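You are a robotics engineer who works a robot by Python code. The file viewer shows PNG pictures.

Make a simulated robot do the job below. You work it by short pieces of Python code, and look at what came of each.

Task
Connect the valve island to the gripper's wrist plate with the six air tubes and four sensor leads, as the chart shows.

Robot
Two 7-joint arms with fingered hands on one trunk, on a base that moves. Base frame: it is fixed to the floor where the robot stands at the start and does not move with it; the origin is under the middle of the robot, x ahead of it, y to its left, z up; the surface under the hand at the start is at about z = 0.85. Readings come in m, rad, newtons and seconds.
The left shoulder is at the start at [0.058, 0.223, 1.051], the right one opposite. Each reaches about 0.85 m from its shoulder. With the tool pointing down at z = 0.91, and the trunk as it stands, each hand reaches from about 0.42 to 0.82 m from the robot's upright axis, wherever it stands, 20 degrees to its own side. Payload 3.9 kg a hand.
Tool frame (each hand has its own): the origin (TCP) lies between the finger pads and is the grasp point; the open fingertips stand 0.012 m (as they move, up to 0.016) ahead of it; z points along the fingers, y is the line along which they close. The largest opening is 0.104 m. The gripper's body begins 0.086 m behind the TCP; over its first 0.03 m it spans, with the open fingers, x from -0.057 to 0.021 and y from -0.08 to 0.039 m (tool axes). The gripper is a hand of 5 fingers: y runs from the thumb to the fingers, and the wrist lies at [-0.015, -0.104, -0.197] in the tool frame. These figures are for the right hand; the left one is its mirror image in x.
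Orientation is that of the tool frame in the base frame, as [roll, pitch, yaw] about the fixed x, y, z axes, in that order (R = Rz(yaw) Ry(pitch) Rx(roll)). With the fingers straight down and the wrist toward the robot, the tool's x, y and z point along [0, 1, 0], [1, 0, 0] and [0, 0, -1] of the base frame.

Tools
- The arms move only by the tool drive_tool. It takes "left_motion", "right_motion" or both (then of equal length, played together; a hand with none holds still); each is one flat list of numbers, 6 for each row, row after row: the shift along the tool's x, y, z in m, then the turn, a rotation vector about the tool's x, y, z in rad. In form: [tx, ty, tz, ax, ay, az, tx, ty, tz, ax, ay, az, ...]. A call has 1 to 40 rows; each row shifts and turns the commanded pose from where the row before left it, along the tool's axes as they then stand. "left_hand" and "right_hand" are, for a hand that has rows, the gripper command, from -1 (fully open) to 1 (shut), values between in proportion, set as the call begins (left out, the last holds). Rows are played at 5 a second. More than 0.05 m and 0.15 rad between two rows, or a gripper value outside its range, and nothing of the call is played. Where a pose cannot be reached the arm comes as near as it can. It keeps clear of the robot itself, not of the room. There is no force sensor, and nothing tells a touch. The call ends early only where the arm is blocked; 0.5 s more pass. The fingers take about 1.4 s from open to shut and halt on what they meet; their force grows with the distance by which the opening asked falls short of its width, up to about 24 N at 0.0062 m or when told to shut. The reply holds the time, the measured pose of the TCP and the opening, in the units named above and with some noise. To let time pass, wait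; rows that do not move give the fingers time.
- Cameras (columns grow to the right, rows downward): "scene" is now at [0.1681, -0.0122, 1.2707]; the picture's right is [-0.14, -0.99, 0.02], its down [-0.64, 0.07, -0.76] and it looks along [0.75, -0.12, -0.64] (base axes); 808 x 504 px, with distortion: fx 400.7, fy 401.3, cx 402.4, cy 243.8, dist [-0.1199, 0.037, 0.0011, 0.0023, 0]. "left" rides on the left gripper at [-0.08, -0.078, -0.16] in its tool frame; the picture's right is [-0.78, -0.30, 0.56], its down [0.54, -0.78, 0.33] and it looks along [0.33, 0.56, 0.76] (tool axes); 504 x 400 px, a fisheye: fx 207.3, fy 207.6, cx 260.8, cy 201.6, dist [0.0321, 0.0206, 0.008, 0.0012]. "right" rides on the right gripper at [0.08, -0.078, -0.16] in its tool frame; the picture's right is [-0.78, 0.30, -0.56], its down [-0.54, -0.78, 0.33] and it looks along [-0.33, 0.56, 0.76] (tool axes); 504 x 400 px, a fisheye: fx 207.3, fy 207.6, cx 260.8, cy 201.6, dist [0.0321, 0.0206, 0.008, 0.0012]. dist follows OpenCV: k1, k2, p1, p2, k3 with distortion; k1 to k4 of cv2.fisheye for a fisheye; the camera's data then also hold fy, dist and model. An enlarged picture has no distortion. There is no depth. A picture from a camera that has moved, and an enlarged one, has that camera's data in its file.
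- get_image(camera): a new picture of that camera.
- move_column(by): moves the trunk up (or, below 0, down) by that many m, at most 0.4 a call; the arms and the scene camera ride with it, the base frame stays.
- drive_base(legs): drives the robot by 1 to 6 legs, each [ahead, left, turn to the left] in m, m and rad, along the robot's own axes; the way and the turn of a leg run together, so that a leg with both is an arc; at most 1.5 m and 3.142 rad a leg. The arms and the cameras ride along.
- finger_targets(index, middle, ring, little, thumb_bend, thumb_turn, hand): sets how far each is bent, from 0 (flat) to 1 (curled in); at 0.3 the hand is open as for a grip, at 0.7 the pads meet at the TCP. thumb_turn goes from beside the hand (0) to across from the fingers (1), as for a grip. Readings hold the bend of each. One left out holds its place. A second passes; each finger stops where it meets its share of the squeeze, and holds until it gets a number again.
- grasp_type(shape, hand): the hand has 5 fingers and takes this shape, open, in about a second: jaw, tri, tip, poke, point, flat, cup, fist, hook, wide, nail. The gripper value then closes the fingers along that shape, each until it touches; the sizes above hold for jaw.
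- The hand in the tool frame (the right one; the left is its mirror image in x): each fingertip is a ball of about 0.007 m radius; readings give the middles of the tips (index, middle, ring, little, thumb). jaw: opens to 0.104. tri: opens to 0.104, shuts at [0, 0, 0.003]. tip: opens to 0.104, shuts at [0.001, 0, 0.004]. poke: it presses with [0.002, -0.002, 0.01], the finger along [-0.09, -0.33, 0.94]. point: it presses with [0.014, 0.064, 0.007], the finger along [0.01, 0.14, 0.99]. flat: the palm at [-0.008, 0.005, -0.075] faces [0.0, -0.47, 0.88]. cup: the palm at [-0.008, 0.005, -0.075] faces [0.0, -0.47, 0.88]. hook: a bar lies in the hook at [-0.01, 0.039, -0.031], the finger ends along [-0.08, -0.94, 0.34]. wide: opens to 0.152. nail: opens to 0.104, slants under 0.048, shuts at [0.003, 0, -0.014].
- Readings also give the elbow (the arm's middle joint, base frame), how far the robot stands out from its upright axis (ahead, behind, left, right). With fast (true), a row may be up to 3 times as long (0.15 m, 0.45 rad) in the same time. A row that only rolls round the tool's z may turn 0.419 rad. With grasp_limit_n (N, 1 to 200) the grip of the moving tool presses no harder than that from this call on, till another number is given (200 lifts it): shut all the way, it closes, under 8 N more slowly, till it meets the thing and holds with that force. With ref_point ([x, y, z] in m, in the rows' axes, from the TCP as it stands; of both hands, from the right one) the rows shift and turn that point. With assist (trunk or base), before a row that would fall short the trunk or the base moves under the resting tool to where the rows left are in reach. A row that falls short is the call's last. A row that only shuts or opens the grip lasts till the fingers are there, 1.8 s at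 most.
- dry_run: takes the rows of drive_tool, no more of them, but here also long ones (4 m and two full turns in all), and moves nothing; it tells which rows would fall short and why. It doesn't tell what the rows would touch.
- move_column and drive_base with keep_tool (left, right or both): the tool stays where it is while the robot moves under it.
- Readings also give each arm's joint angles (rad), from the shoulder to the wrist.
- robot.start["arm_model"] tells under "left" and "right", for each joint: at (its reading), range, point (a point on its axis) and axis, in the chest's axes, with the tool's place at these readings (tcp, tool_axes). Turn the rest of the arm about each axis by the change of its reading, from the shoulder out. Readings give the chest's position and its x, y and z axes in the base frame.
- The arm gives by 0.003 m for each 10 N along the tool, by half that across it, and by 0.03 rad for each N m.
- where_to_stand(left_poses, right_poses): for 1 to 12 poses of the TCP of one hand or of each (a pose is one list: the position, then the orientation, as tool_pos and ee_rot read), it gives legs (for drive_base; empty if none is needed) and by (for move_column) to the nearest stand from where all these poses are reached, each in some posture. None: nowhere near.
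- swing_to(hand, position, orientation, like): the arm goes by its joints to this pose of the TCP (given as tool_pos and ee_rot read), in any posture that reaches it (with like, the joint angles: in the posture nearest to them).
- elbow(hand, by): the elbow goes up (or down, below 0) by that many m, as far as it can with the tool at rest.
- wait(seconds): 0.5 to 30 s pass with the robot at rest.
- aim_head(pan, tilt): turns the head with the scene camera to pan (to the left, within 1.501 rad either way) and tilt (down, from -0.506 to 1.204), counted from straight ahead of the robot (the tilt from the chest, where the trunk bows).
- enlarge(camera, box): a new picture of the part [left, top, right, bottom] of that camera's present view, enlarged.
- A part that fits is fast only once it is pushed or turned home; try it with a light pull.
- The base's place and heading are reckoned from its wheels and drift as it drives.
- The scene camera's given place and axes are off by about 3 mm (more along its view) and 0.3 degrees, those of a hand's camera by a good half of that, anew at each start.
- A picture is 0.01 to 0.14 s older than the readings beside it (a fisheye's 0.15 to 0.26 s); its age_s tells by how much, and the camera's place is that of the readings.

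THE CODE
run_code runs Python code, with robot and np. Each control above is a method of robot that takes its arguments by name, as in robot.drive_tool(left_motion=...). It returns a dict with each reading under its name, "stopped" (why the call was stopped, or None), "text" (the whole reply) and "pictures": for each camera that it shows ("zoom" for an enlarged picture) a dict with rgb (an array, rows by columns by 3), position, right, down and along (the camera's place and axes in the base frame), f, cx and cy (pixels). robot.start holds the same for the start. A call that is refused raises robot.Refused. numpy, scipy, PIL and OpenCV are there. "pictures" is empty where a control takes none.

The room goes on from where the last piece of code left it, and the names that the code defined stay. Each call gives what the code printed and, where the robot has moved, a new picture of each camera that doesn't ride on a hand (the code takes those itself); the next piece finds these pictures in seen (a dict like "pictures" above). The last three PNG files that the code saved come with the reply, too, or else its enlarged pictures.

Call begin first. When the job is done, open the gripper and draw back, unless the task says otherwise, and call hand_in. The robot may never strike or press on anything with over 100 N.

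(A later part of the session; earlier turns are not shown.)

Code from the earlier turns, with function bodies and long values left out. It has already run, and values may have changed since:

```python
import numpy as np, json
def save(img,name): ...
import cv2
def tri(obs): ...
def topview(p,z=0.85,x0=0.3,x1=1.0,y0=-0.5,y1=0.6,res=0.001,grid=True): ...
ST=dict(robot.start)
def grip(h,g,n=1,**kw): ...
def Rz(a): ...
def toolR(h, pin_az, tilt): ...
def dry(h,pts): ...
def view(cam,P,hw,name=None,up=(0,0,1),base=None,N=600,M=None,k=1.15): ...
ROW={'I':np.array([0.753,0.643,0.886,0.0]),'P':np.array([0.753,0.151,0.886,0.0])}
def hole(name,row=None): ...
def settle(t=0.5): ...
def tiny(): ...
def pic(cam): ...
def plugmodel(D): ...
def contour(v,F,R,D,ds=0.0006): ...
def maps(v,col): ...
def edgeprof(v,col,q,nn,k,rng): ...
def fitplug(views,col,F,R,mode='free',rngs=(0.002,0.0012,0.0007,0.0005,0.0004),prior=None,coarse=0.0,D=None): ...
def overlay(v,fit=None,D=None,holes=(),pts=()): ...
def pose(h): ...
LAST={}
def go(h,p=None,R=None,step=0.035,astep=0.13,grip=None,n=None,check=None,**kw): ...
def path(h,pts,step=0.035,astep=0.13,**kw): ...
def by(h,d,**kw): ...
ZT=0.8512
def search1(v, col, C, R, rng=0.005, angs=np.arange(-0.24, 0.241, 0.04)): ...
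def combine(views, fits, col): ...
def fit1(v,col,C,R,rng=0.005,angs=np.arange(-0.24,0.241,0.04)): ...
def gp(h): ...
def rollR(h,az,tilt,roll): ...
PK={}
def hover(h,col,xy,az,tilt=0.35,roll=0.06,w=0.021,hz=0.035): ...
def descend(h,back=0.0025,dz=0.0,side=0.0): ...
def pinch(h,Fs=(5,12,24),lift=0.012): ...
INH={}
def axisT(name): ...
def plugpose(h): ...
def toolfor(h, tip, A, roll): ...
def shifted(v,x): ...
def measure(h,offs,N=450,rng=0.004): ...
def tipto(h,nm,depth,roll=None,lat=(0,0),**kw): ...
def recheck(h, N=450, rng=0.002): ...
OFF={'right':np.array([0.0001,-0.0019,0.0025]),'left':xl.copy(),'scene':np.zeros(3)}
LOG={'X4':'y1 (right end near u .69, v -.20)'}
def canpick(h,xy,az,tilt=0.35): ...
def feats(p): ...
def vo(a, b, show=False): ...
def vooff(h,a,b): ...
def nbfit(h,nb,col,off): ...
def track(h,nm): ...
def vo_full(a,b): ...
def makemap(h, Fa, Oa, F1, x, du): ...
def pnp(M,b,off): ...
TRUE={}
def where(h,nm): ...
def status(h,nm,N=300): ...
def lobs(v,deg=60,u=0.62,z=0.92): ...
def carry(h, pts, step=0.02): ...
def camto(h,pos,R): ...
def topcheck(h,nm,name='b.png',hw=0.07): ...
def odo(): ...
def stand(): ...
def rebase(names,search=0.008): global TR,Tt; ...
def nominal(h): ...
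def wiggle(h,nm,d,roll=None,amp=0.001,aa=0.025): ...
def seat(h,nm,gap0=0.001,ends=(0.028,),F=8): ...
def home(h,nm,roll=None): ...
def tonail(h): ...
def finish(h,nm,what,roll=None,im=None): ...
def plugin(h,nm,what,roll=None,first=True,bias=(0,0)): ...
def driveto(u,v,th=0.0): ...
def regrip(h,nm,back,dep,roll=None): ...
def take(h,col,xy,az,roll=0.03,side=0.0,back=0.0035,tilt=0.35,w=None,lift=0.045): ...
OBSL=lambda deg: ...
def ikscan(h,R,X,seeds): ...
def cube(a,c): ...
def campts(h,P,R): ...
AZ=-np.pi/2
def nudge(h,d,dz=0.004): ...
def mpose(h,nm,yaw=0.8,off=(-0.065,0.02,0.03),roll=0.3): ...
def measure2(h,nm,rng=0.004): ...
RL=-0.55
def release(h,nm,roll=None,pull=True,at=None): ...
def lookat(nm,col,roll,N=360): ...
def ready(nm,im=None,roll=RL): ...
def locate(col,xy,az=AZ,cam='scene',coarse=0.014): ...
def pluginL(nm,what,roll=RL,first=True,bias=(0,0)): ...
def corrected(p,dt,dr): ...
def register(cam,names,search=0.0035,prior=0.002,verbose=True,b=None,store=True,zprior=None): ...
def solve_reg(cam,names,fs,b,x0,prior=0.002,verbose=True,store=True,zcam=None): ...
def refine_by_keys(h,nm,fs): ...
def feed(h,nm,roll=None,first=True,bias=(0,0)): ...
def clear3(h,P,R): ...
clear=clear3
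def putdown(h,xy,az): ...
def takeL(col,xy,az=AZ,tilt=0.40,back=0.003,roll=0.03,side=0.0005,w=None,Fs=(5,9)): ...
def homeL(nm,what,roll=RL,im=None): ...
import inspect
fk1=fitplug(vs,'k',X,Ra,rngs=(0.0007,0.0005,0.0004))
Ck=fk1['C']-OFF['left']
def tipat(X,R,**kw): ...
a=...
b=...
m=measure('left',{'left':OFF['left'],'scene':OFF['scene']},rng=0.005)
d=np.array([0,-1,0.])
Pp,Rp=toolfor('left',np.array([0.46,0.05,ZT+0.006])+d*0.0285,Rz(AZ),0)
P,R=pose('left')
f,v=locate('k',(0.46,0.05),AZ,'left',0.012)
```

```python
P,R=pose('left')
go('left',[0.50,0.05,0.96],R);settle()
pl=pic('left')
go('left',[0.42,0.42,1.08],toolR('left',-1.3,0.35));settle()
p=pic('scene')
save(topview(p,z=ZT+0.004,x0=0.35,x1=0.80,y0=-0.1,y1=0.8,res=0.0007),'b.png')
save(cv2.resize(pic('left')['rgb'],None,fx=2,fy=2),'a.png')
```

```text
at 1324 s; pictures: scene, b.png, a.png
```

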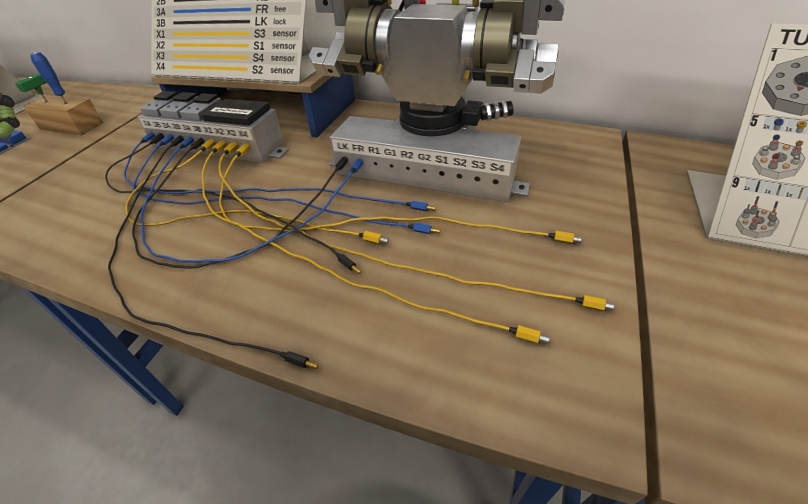

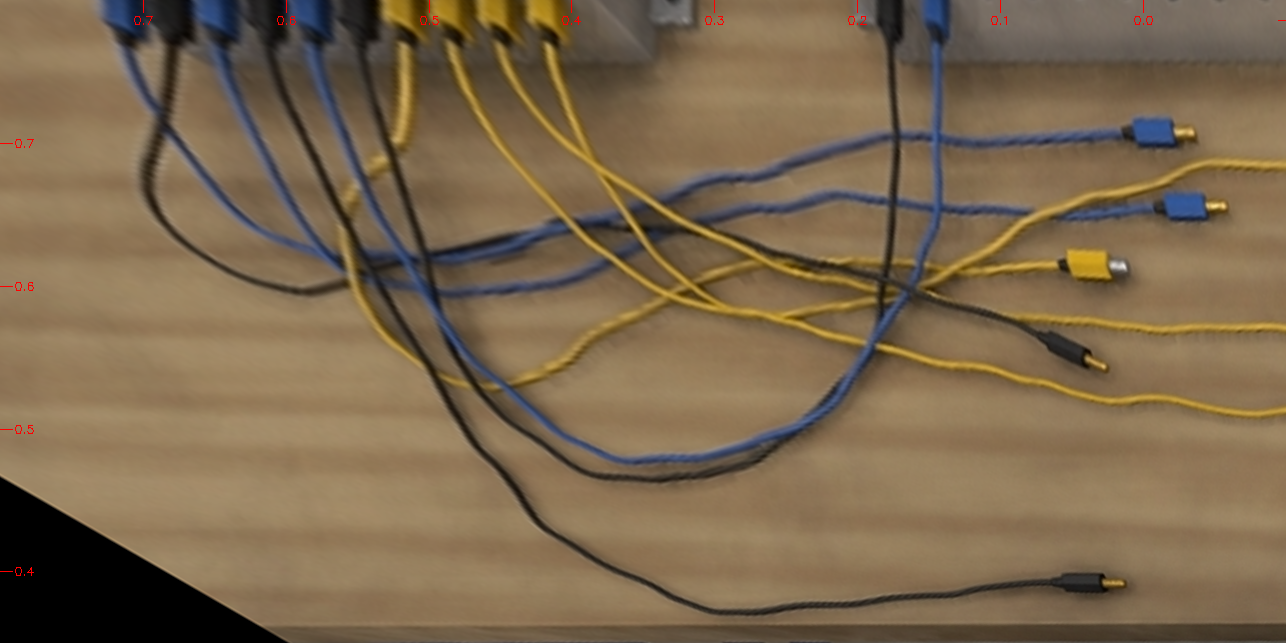

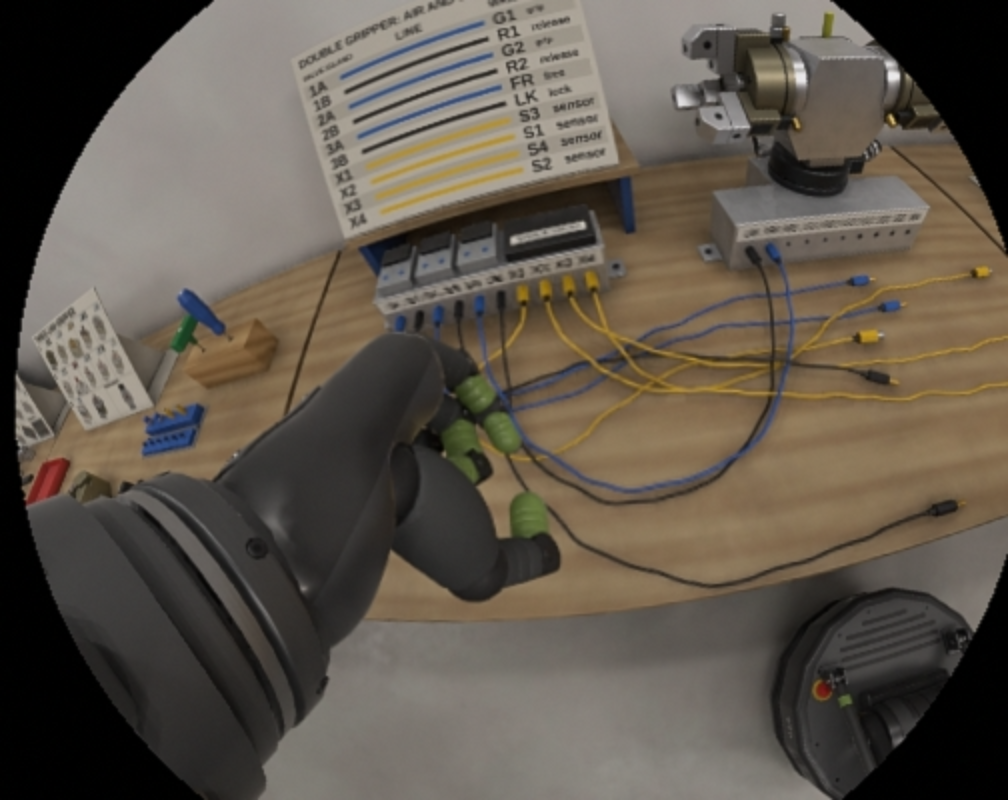

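```python
import os,glob
print(os.getcwd());fs=sorted(glob.glob('*'),key=os.path.getmtime);print(len(fs),fs[-8:])
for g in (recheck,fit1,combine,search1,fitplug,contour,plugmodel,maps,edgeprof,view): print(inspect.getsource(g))
tiny()
```

```text
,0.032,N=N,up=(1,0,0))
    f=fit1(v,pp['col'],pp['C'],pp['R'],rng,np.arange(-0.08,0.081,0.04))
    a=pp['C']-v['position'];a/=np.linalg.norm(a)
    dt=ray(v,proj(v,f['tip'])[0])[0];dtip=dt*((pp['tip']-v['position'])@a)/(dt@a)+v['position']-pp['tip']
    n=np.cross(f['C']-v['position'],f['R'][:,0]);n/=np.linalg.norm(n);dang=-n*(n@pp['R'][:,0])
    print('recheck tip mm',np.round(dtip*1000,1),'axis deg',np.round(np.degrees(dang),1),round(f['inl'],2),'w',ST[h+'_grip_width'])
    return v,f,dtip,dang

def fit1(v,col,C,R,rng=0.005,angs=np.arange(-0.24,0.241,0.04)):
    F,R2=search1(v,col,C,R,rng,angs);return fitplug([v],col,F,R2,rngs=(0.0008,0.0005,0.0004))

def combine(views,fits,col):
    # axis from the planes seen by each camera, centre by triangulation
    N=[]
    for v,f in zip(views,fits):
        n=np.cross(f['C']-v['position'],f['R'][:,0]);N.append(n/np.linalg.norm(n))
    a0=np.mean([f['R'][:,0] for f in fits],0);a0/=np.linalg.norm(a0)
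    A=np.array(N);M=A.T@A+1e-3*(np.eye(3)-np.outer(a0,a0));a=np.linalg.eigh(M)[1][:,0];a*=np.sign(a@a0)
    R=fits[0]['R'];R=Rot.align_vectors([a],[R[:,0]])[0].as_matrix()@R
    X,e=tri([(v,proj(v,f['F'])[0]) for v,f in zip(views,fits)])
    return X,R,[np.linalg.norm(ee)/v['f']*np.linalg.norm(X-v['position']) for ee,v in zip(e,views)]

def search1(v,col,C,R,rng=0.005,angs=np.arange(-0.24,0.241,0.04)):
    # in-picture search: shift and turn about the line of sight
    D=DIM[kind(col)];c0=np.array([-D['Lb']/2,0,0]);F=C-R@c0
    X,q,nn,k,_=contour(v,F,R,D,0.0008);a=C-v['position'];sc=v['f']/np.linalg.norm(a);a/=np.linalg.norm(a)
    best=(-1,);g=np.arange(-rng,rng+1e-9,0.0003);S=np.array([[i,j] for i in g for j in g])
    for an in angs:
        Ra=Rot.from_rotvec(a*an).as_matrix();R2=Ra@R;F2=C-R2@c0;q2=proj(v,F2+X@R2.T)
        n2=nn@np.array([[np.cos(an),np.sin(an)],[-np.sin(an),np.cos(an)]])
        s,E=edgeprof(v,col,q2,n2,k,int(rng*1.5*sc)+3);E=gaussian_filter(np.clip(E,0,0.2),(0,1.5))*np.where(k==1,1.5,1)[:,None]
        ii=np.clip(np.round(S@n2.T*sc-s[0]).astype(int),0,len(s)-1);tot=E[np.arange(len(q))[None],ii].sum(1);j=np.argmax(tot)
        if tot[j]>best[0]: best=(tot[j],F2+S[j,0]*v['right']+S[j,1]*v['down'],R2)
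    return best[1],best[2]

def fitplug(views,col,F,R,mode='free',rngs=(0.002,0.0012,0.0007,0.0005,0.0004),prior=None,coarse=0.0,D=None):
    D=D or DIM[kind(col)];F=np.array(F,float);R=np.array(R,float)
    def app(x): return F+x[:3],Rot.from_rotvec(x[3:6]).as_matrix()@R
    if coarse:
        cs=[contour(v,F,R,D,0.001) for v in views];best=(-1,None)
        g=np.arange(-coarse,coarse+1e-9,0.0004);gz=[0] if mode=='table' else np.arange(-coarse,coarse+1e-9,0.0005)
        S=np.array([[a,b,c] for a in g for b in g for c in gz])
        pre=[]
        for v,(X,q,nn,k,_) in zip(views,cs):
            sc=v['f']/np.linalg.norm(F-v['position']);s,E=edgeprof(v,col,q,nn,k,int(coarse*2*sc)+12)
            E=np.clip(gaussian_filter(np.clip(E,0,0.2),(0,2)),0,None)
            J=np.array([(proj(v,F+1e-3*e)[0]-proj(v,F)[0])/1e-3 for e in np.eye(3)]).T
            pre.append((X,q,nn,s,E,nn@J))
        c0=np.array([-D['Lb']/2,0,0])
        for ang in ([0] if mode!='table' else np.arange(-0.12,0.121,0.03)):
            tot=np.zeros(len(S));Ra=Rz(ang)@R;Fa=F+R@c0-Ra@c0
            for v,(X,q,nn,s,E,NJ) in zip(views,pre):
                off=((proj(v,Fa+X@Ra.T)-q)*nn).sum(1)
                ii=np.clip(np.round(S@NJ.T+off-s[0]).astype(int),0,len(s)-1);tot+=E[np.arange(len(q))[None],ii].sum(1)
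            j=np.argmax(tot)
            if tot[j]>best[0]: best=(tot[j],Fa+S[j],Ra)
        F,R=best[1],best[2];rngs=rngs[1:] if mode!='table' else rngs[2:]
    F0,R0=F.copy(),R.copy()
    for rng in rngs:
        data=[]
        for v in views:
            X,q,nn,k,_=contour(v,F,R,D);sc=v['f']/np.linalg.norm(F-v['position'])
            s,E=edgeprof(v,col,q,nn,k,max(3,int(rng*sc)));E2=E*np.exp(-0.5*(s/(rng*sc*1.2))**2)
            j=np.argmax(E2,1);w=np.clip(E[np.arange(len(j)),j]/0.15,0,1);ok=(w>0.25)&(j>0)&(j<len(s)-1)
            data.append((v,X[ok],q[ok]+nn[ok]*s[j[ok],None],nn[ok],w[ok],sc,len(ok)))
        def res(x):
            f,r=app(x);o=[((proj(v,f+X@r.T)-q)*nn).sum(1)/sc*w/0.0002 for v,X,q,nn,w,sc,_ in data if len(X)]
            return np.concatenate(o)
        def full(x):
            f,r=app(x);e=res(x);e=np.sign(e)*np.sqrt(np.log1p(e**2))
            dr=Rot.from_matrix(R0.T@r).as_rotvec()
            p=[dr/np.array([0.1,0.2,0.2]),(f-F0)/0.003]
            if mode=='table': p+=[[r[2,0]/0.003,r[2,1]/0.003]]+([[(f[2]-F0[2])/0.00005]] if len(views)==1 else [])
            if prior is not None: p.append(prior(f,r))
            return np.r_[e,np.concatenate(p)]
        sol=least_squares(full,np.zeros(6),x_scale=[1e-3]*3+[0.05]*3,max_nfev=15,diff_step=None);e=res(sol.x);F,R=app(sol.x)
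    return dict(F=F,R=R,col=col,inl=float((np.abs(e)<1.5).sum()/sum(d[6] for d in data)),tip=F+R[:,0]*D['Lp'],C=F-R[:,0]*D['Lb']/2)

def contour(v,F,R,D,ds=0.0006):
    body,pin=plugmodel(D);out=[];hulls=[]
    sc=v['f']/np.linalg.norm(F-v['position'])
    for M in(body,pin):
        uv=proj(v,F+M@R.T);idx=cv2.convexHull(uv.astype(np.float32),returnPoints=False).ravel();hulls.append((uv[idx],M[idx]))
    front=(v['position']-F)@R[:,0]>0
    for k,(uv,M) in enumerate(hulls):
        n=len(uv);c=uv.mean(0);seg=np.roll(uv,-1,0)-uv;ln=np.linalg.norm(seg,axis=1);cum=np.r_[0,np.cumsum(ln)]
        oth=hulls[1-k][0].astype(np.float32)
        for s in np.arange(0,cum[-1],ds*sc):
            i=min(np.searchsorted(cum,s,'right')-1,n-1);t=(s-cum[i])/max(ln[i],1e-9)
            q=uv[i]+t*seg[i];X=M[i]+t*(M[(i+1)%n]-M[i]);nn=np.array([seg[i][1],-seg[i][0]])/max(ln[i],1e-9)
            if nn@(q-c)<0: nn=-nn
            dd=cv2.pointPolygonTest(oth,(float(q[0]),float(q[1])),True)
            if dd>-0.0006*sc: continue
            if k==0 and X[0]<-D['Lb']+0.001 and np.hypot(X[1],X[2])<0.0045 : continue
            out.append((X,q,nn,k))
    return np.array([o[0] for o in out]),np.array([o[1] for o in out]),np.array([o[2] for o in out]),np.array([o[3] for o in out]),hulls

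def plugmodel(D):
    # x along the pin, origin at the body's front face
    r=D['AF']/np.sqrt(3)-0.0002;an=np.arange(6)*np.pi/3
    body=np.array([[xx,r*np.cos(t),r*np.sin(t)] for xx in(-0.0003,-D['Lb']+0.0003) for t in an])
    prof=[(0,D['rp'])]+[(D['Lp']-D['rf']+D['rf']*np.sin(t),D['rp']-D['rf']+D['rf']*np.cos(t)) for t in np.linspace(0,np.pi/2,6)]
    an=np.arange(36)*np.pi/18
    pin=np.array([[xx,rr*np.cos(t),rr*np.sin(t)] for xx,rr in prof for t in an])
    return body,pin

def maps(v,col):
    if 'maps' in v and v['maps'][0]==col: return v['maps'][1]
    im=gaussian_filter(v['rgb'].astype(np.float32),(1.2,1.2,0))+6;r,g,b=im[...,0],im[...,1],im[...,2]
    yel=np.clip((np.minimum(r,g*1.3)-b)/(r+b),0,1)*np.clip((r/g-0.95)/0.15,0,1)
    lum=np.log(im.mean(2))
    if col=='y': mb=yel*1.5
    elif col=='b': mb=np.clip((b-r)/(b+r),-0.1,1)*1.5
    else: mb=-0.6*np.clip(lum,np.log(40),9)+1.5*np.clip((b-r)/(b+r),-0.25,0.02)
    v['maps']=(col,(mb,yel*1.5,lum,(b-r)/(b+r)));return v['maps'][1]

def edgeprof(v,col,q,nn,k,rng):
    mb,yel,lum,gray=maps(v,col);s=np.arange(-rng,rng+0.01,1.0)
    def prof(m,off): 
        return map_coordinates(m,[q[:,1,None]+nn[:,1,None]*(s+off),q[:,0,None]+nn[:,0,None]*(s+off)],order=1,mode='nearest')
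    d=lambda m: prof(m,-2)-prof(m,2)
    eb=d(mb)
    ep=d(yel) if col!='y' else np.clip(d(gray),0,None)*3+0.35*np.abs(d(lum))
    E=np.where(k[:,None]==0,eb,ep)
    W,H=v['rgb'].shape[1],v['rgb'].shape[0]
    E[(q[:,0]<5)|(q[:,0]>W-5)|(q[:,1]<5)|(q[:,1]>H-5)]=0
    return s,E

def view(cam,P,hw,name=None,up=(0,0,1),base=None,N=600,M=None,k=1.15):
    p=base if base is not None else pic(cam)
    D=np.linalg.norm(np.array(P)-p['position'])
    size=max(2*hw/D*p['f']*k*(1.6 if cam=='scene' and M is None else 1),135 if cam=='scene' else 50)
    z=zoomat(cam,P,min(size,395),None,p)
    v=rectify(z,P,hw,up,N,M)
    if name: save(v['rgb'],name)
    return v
at 1324 s; pictures: a.png
```

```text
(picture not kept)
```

```python
f,v=locate('k',(0.553,0.052),np.radians(-115),'scene',0.01)
print(canpick('left',f['C'][:2],f['az'],0.4))
go('left',[0.53,0.15,0.98],toolR('left',-1.8,0.35))
v,f=hover('left','k',f['C'][:2],f['az'],tilt=0.4,roll=0.05,w=0.019,hz=0.04)
save(np.hstack([overlay(v,f),view('scene',f['C']+[0,0,0.015],0.06,N=450)['rgb']]),'a.png')
```

```text
located [0.5527 0.0497 0.8573] -115.6 0.93
every row is in reach
hover [0.5505 0.0481 0.8572] [-114.9   -0.1    0.1] 0.86 w 0.0181
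at 1329 s; pictures: scene, a.png
```

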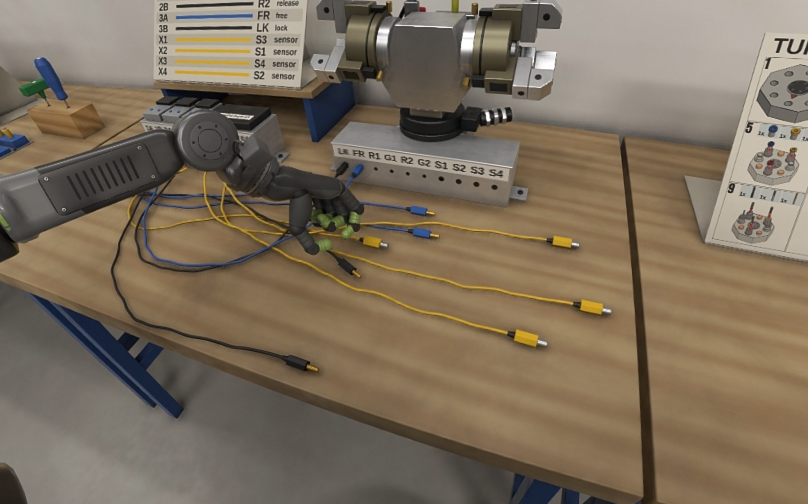

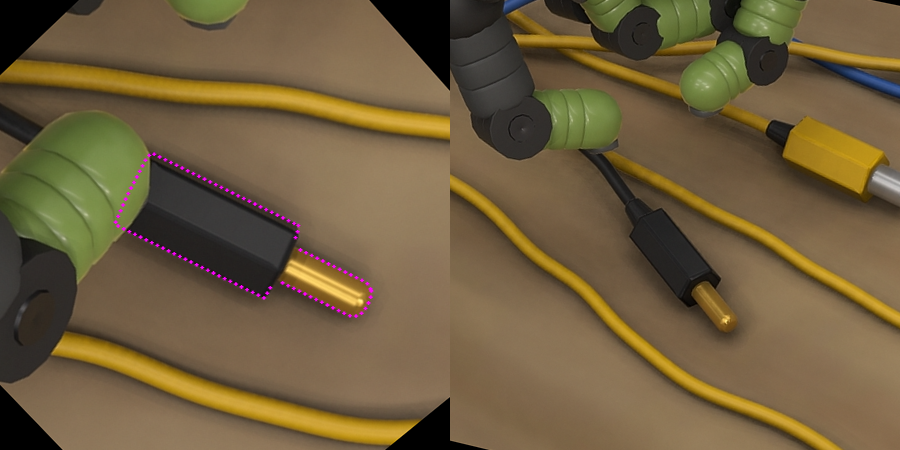

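```python
h='left'
v2,f2=descend(h,side=0.0,back=0.002)
ok=pinch(h,Fs=(5,9));im=overlay(v2,f2)
if ok:
    INH[h]=(np.array([-0.005,-0.0016,-0.0088]),rollR(h,0,0.28,0).T);by(h,[0,0,0.045],step=0.012)
    print(ST['left_grip_width'])
    ok=carry('left',[(0.60,0.02,0.915,-1.6),(0.65,0.015,0.915,-1.1)],step=0.015)
    print(ST['left_grip_width'])
    if ok: ready('R1',im,RL)
else: save(im,'a.png')
```

```text
down [0.5491 0.049  0.8572] [-114.3    0.    -0.1] 0.75 [ 0.0025 -0.0009  0.0016] [-0.0034, 0.0172, -0.0125] [-0.0021, -0.0163, -0.0143]
pinch [0.0065, 0.0064, 0.0062] [-0.0042, 0.0094, -0.0127] [-0.0031, -0.0143, -0.0155]
0.0062
0.0062
{'hub': 118, 'flange': 177, 'jaw': 138, 'gland': 194, 'plate': 183} every row is in reach
reg left [-2.7  1.5 -1.8] change [-1.3 -0.3 -1.1] turn [ 0.3  0.  -4.6] 5 of 5 mrad 0.19 
reg scene [ 0.3  0.  -1.8] change [ 0.2 -0.  -0.1] turn [ 0.  0. -0.] 7 of 7 mrad 0.06 
resid [0.0002 0.0002] in hand [-0.0031 -0.0022 -0.0086] was [-0.005  -0.0016 -0.0088] turn [ 1.9  9.2 -2.9] [0.84, 0.72, 0.75]
every row is in reach
[({'hub': 25, 'flange': 52, 'jaw': 20, 'gland': 30, 'plate': 44}, array([-0.094, -0.06 ])), ({'hub': 18, 'flange': 47, 'jaw': 16, 'gland': 21, 'plate': 44}, array([-0.094, -0.06 ]))]
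at 1343 s; pictures: scene, a.png
```

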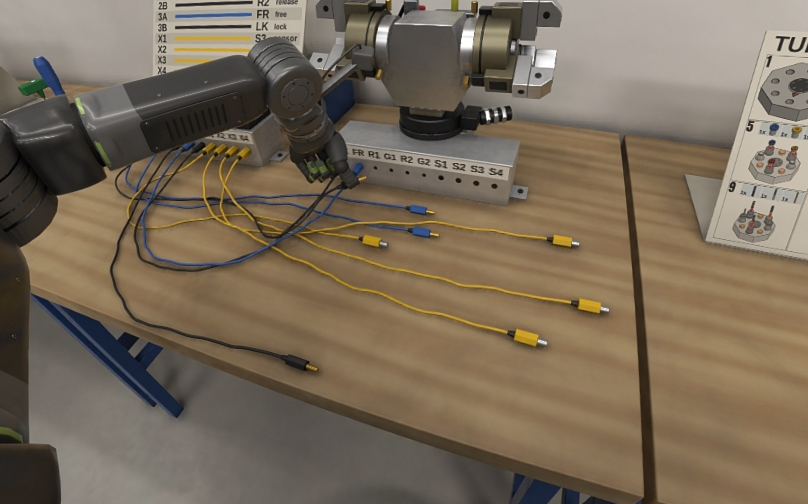

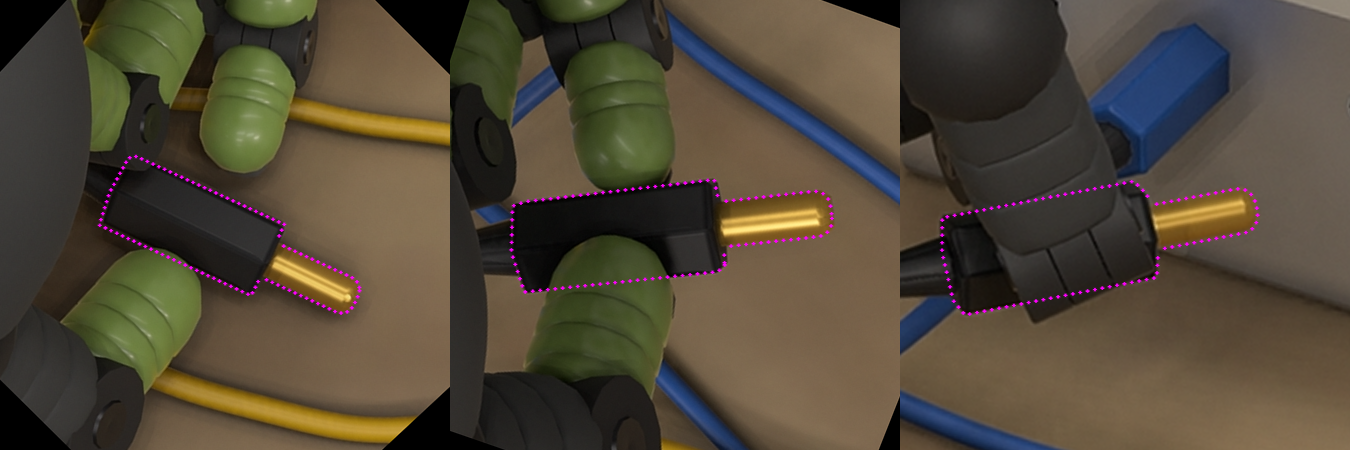

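```python
nm='R1';I0=INH[h]
v0,f0,d0,a0=recheck(h)
tipto(h,nm,-0.058,RL,lat=(0,0.025),step=0.02,astep=0.1)
tipto(h,nm,-0.05,RL,step=0.012,free=False);settle()
v1,f1,d1,a1=recheck(h,rng=0.003)
pp=plugpose(h)
save(np.hstack([overlay(v0,f0),overlay(v1,f1),overlay(view('scene',pp['C'],0.05,N=450),dict(pp,F=pp['C']+pp['R'][:,0]*0.0135))]),'a.png')
```

```text
recheck tip mm [ 0.1 -0.1 -0. ] axis deg [0.1 0.1 0. ] 0.82 w 0.006
recheck tip mm [0.6 0.4 0.4] axis deg [-0.1  1.1  1.8] 0.8 w 0.0058
at 1348 s; pictures: scene, a.png
```

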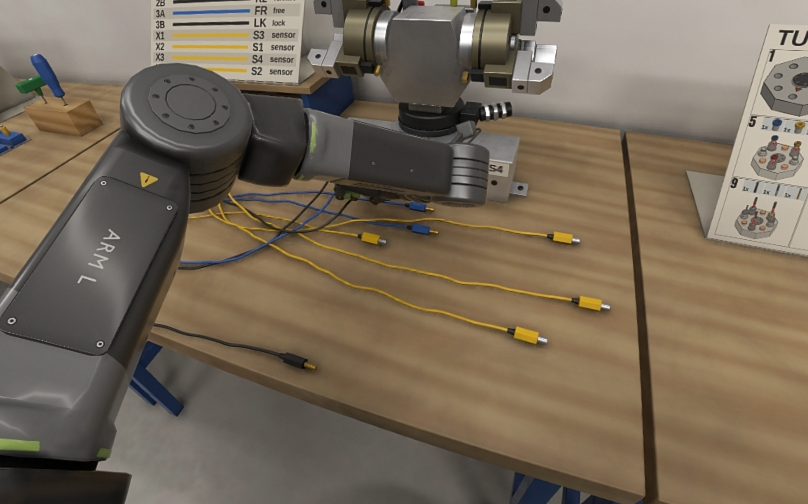

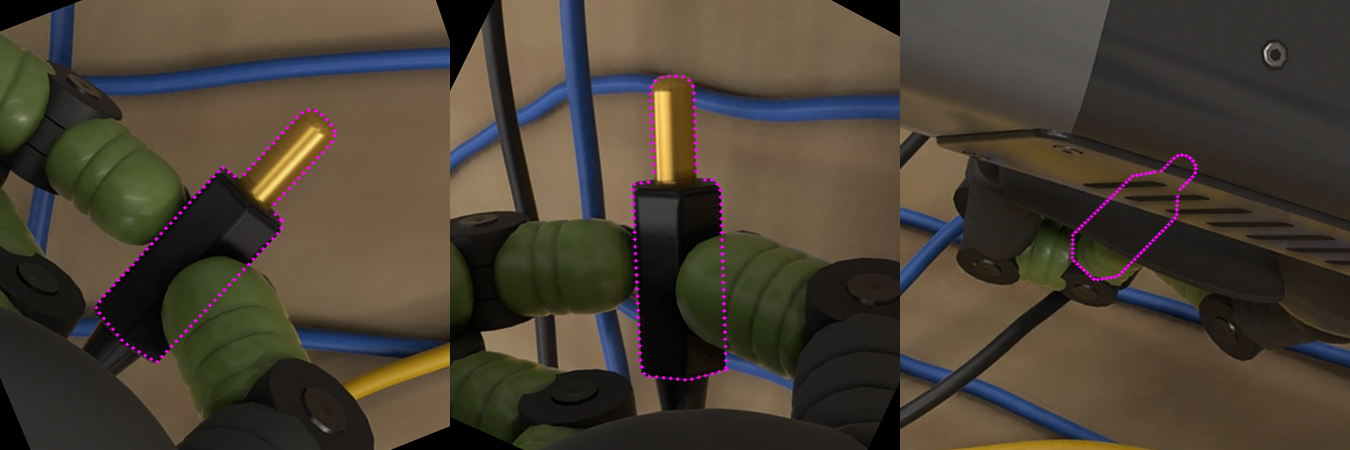

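```python
def cmp(I0,I1):
    t=lambda I:I[0]+I[1][:,0]*0.0285
    B=rollR('left',0,0.3,0)
    print('dC',np.round(B@(I1[0]-I0[0])*1000,1),'dtip',np.round(B@(t(I1)-t(I0))*1000,1),'daxis deg',np.round(np.degrees(B@(I1[1][:,0]-I0[1][:,0])),1))
tipto(h,nm,-0.058,RL,lat=(0,0.025),step=0.015,astep=0.1)
ready(nm,None,RL);I1=INH[h];cmp(I0,I1)
v0,f0,d0,a0=recheck(h)
tipto(h,nm,-0.058,RL,lat=(0,0.025),step=0.02,astep=0.1)
tipto(h,nm,-0.05,RL,step=0.012,free=False);settle()
v1,f1,d1,a1=recheck(h,rng=0.003)
save(np.hstack([overlay(v0,f0),overlay(v1,f1)]),'b.png')
```

```text
{'hub': 115, 'flange': 173, 'jaw': 131, 'gland': 188, 'plate': 180} every row is in reach
reg left [-1.3  2.4 -1.8] change [ 1.4  1.  -0. ] turn [-0.   0.  -1.1] 5 of 5 mrad 0.09 
reg scene [ 0.2  0.  -1.7] change [-0.1 -0.   0. ] turn [-0. -0.  0.] 7 of 7 mrad 0.06 
resid [0.0001 0.0001] in hand [-0.0037 -0.0027 -0.0082] was [-0.0031 -0.0022 -0.0086] turn [ 3.5 11.  -2. ] [0.84, 0.73, 0.78]
every row is in reach
[({'hub': 23, 'flange': 49, 'jaw': 21, 'gland': 26, 'plate': 41}, array([-0.094, -0.06 ])), ({'hub': 17, 'flange': 44, 'jaw': 15, 'gland': 17, 'plate': 41}, array([-0.094, -0.06 ]))]
dC [ 0.6 -0.5 -0.2] dtip [0.5 0.2 0.7] daxis deg [-0.2  1.4  1.9]
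recheck tip mm [-0. -0. -0.] axis deg [-0. -0. -0.] 0.84 w 0.0058
recheck tip mm [-0.1 -0.  -0. ] axis deg [-0.  -0.  -0.1] 0.78 w 0.0058
at 1357 s; pictures: scene, a.png, b.png
```

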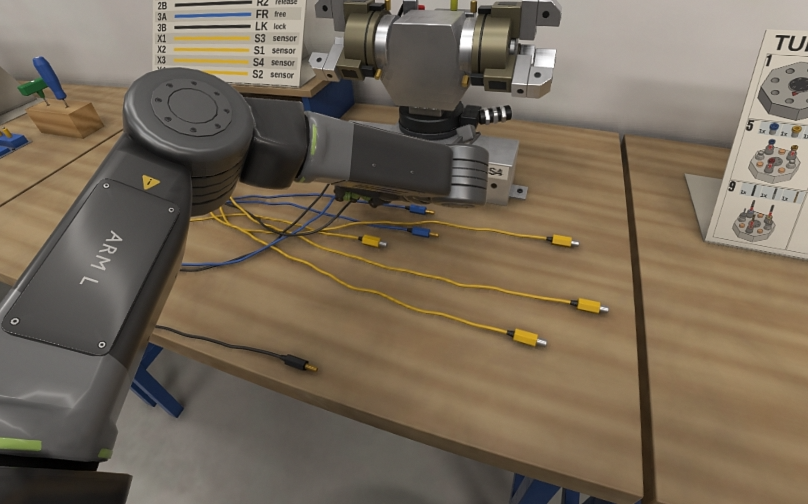

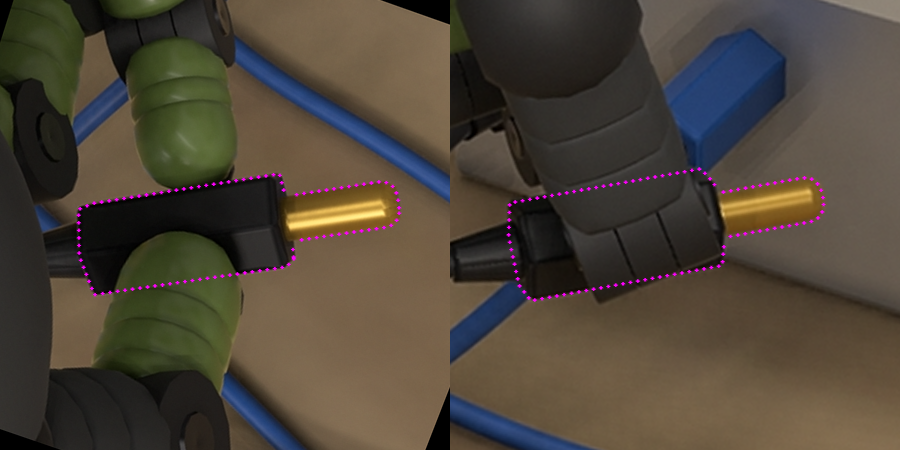

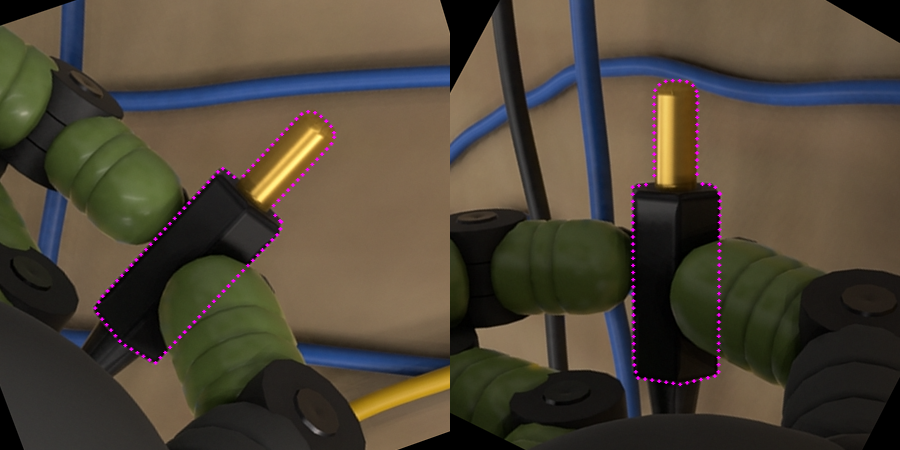

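```python
im,dep=feed(h,nm,RL,False)
print(dep)
if dep>0.0022:
    tipto(h,nm,0.0085,RL,step=0.002,free=False);settle();i2,dep=status(h,nm);im=np.hstack([im,i2])
save(im,'a.png')
```

```text
reg left [-3.8  1.2  0.1] change [-2.5 -1.3  1.9] turn [ 0.5 -0.  -5.5] 5 of 5 mrad 0.15 
recheck tip mm [-0.  -0.1 -0.1] axis deg [-0.  -0.2 -0.3] 0.77 w 0.0058
reg left [-2.7 -0.6 -0.6] change [ 1.1 -1.8 -0.7] turn [  2.4   0.  -11. ] 5 of 5 mrad 0.14 
recheck tip mm [ 0.2  0.  -0. ] axis deg [ 0. -0. -0.] 0.79 w 0.0058
recheck tip mm [ 0.2  0.  -0. ] axis deg [-0.  0.  0.] 0.71 w 0.0058
vo [-0.   0.4 -0.9 -0.6  0.2  3. ] 184 sd [0.17 0.12] edge 0.0 (0.04)
  tip [[-4.5, -0.1, -1.4], [-2.2, 0.7, -0.1], [-0.7, 1.1, -0.1], [-0.9, 0.5, -0.2]]
cmd 2.5 hand [ 4.  -0.4 -0.3] n 104 rear moved [-0.9 -0.3  0. ] inl 0.49 -> depth 3.1 w 0.0057 chest z 1.0555
cmd 5.5 hand [ 4.9 -0.6 -0.4] n 103 rear moved [-2.9 -0.2  1.4] inl 0.40 -> depth 2.0 w 0.0056 chest z 1.0555
0.0020243406076373626
at 1368 s; pictures: scene, a.png
```

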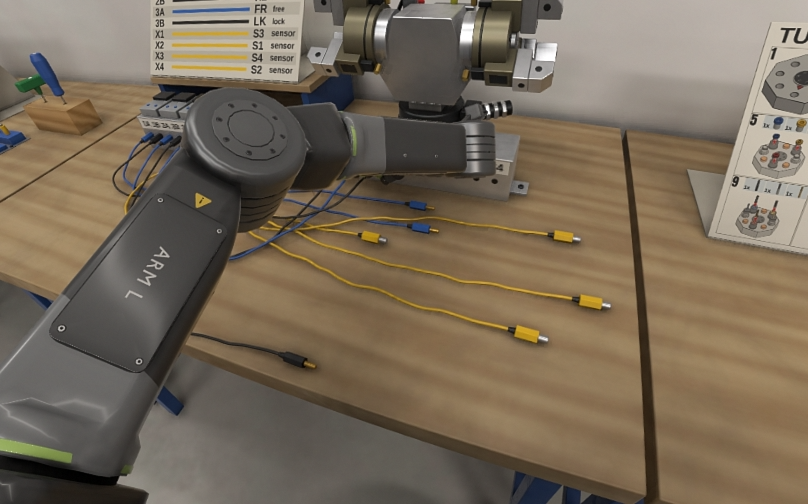

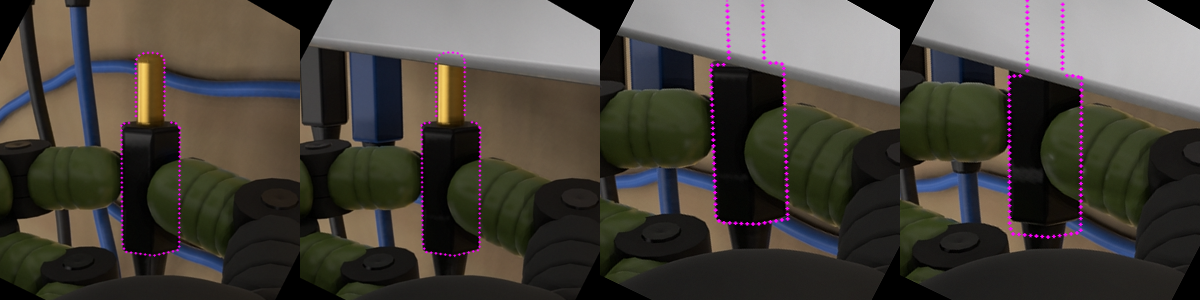

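```python
def gam(im,g=0.5): return (255*(im/255.)**g).astype(np.uint8)
pp=plugpose(h);v=view(h,pp['C']-pp['R'][:,0]*0.002,0.026,N=600,up=(1,0,0))
v2=dict(v);v2['rgb']=gam(v['rgb'])
print(where(h,nm),ST['left_fingertips'],LAST[h])
save(np.hstack([v2['rgb'],overlay(v2,dict(pp,F=pp['C']+pp['R'][:,0]*0.0135))]),'a.png')
```

```text
(array([ 0.0052, -0.0002, -0.0004]), array([-0.0003, -0.0002, -0.0004]), 103) [[-0.005, 0.0092, -0.0127], [0.0088, -0.0017, -0.0574], [0.0256, -0.0042, -0.0649], [0.0373, -0.0067, -0.0701], [-0.0031, -0.0124, -0.0148]] (array([-0.0009, -0.0013, -0.0006]), array([ 0.0031,  0.001 , -0.0048]))
at 1368 s; pictures: a.png
```

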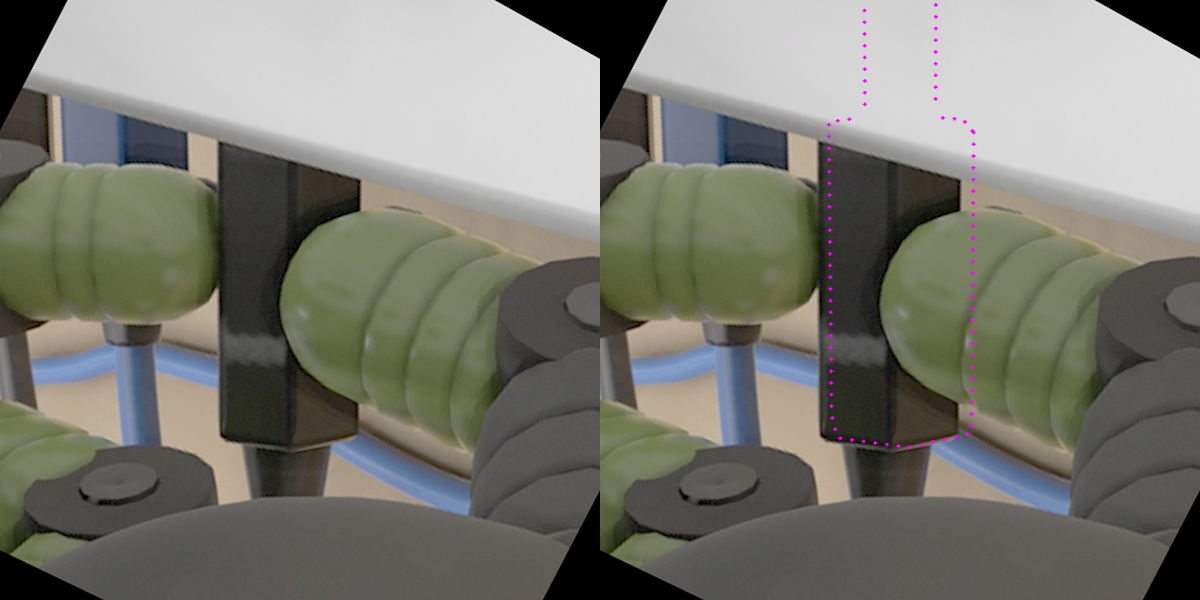

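```python
def peek(nm,N=450,h='left'):
    pp=plugpose(h);v=view(h,pp['C']-pp['R'][:,0]*0.002,0.026,N=N,up=(1,0,0));v['rgb']=gam(v['rgb'],0.55)
    e,o,n=where(h,nm);print('hand',np.round(e*1000,1),n,'w',ST[h+'_grip_width'])
    return overlay(v,dict(pp,F=pp['C']+pp['R'][:,0]*0.0135))
tipto(h,nm,0.009,RL,step=0.002,free=False);settle()
save(peek(nm,600),'a.png')
```

```text
hand [10.  -1.2 -1.1] 87 w 0.0058
at 1369 s; pictures: scene, a.png
```

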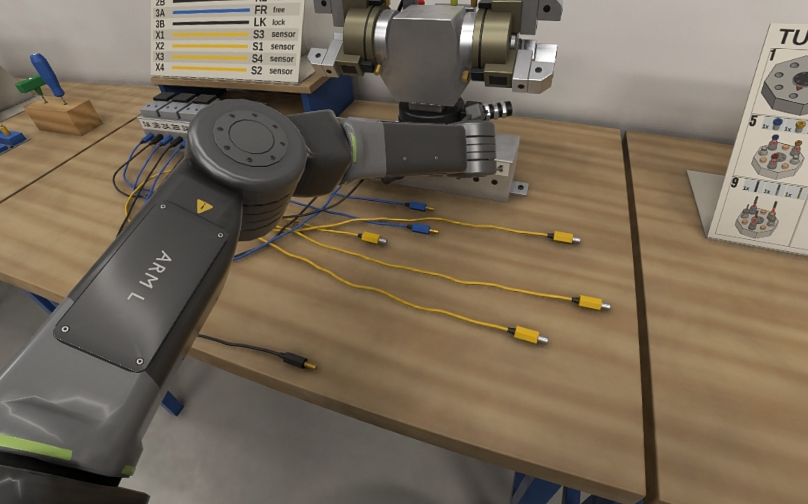

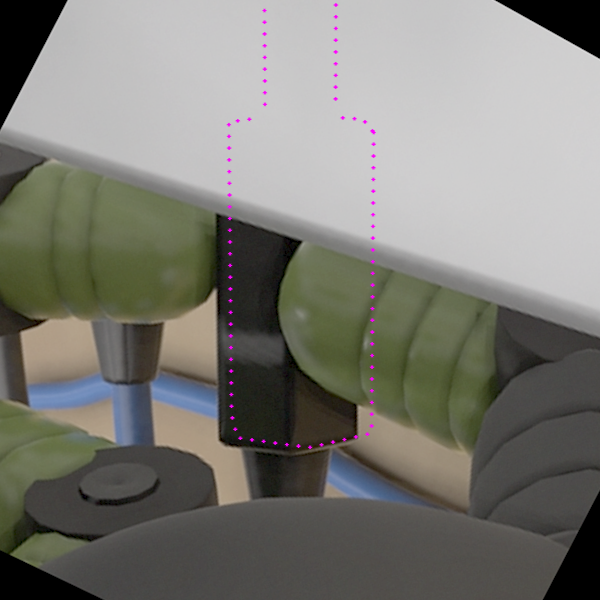

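```python
grip(h,1.0,2,grasp_limit_n=24,free=False);ims=[]
for d in (0.014,0.018,0.020):
    tipto(h,nm,d,RL,lat=(0.0005,0.0005),step=0.002,free=False);settle();ims.append(peek(nm))
    P,R=pose(h);c,vr=clear(h,P+OFF[h]+TRUE[h][0],R);print(c,LAST[h][0])
    if min(c.values())<10 or -TRUE[h][0][0]>0.007: break
save(np.hstack(ims),'a.png')
```

```text
hand [11.3  0.2 -0.7] 83 w 0.0043
{'hub': 20, 'flange': 46, 'jaw': 19, 'gland': 22, 'plate': 41} [-0.003  -0.0005 -0.0012]
hand [15.7  0.3 -0.5] 81 w 0.0042
{'hub': 18, 'flange': 44, 'jaw': 16, 'gland': 18, 'plate': 41} [-0.003  -0.0012 -0.0016]
hand [16.8  0.7 -0.7] 64 w 0.0042
{'hub': 17, 'flange': 43, 'jaw': 16, 'gland': 17, 'plate': 41} [-0.0032 -0.0002 -0.0013]
at 1374 s; pictures: scene, a.png
```

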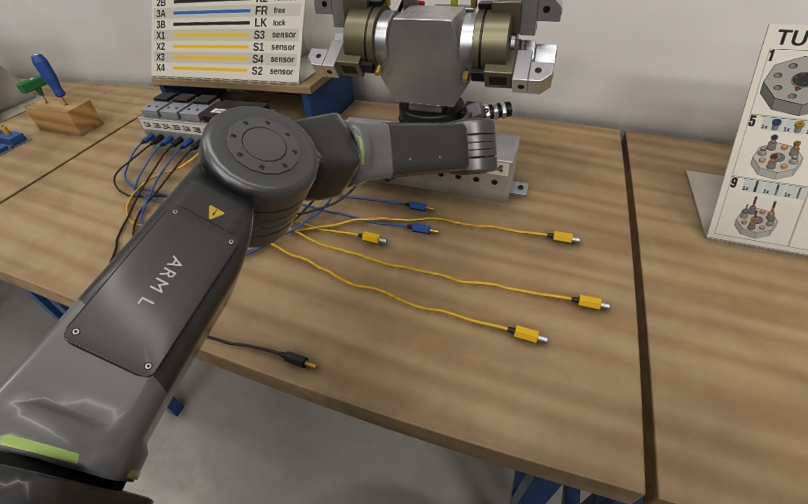

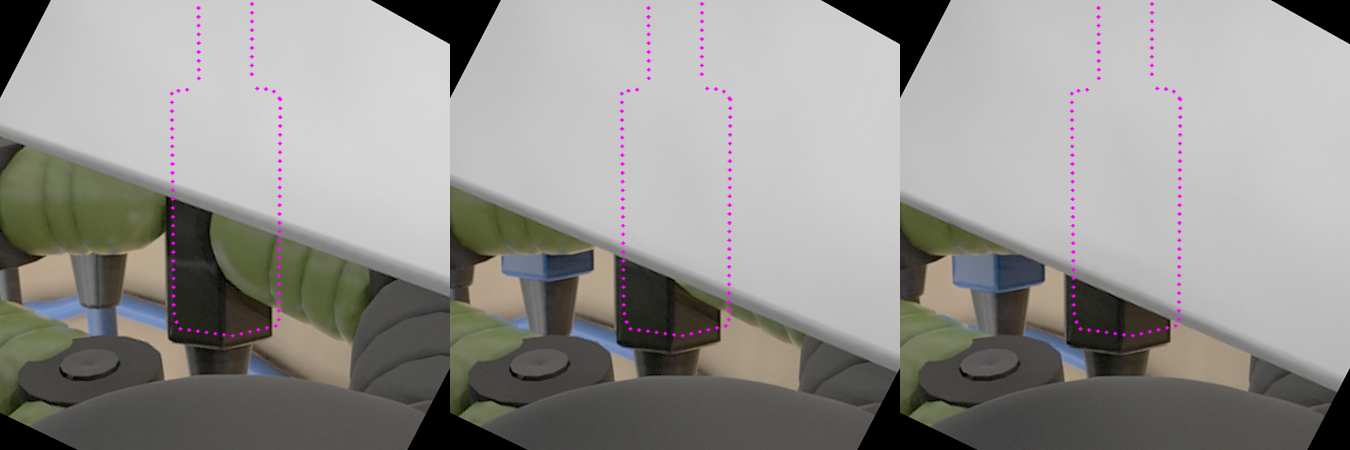

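```python
tipto(h,nm,0.022,RL,lat=(0.0005,0.0005),step=0.002,free=False);settle();i1=peek(nm,360)
at=(plugpose(h)['tip']+OFF[h]+TRUE[h][0]-hole(nm))@axisT(nm)[:,0]-0.002
release(h,nm,RL,pull=True,at=at);LOG[nm]='k1'
save(np.hstack([i1,lookat(nm,'k',RL)]),'a.png')
```

```text
hand [18.2  0.6 -0.5] 73 w 0.0042
at 1387 s; pictures: scene, a.png
```

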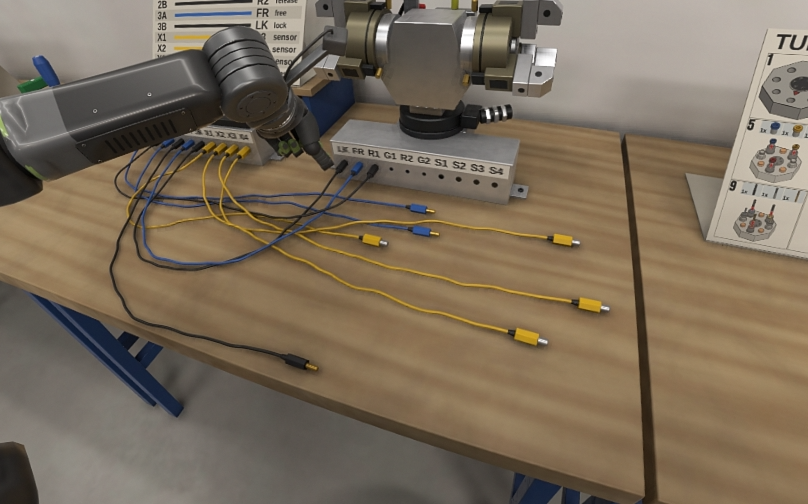

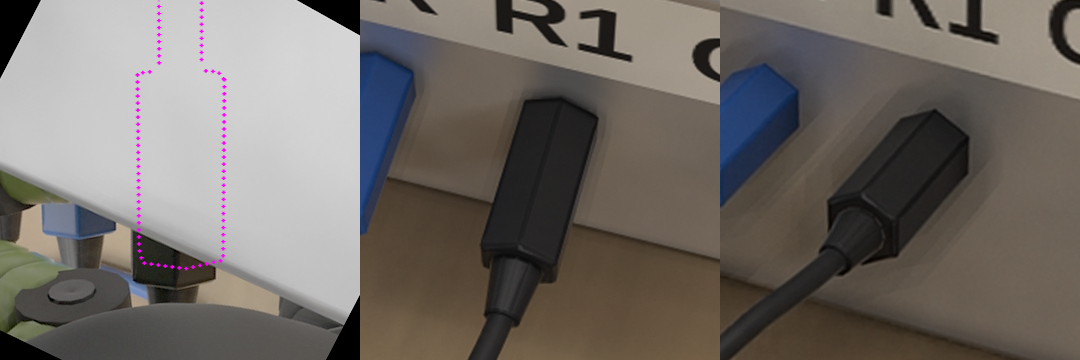

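```python
f,v=locate('b',(0.704,-0.01),AZ,'scene',0.012)
print(canpick('left',f['C'][:2],f['az'],0.4))
v,f=hover('left','b',f['C'][:2]-[0.008,0],f['az'],tilt=0.4,roll=0.0,w=0.018,hz=0.03)
f,v=locate('b',f['C'][:2],f['az'],'left',0.012);PK['left']['f']=f
P,R=pose('left');K=P+R@np.array([0,0.04,-0.045]);print(P,K,OFF['left'])
vs=[view(c,K,0.05,N=500,up=(1,0,0) if c=='left' else (0,0,1)) for c in('left','scene')]
save(np.hstack([overlay(v,f)]+[gam(x['rgb'],0.7) for x in vs]),'a.png')
```

```text
located [ 0.7038 -0.0101  0.8572] -91.1 1.0
every row is in reach
hover [ 0.7036 -0.0113  0.8572] [-89.5   0.   -0. ] 0.89 w 0.0175
located [ 0.7037 -0.0111  0.8572] -89.9 0.88
[0.6959 0.0012 0.8756] [0.7362 0.018  0.917 ] [-0.0016  0.0002 -0.0018]
at 1391 s; pictures: scene, a.png
```

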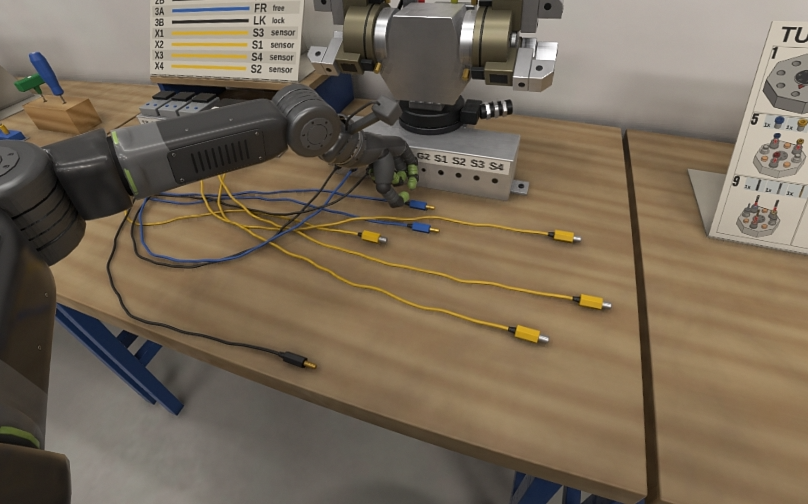

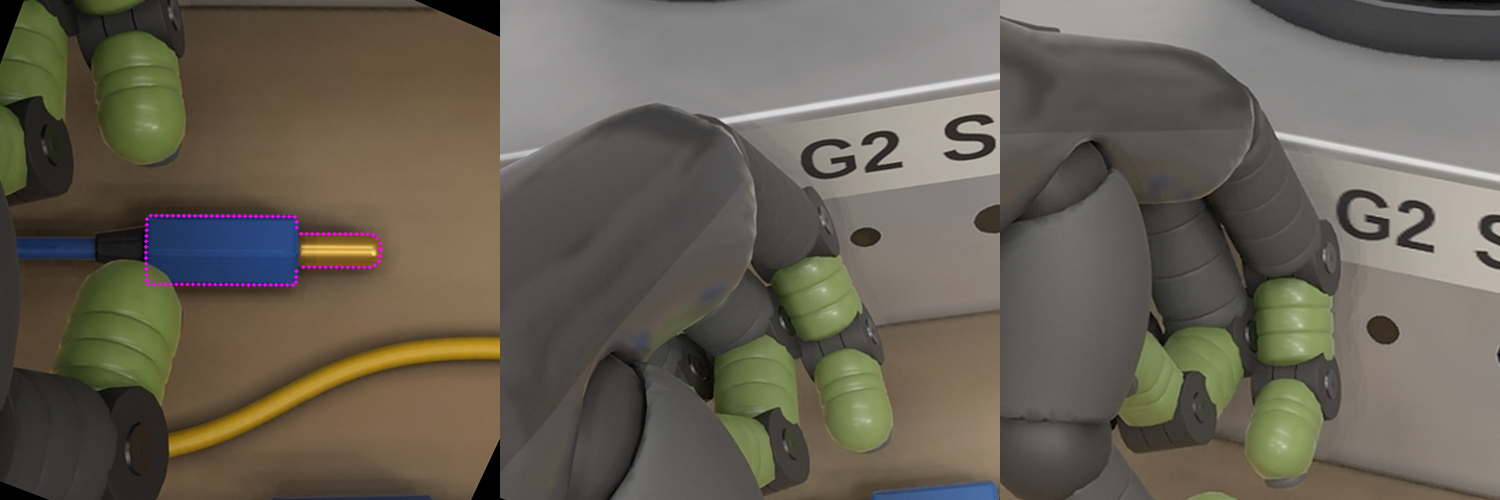

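```python
X,e=tri([(shifted(vs[0],OFF['left']),(325,217)),(shifted(vs[1],OFF['scene']),(327,258))]);print(X,e,R.T@(X-P-OFF['left']))
X,e=tri([(shifted(vs[0],OFF['left']),(371,332)),(shifted(vs[1],OFF['scene']),(329,383))]);print(X,e,R.T@(X-P-OFF['left']))
print(ROW['P'][0]);tiny()
```

```text
[0.741  0.003  0.9143] [array([-1.1,  1.2]), array([ 1.5, -0.8])] [-0.0135  0.0467 -0.0383]
[ 0.725  -0.0031  0.8956] [array([ 0.3, -0.2]), array([-0.3,  0.1])] [-0.0121  0.0308 -0.0186]
0.7592888507033748
at 1391 s; pictures: a.png
```

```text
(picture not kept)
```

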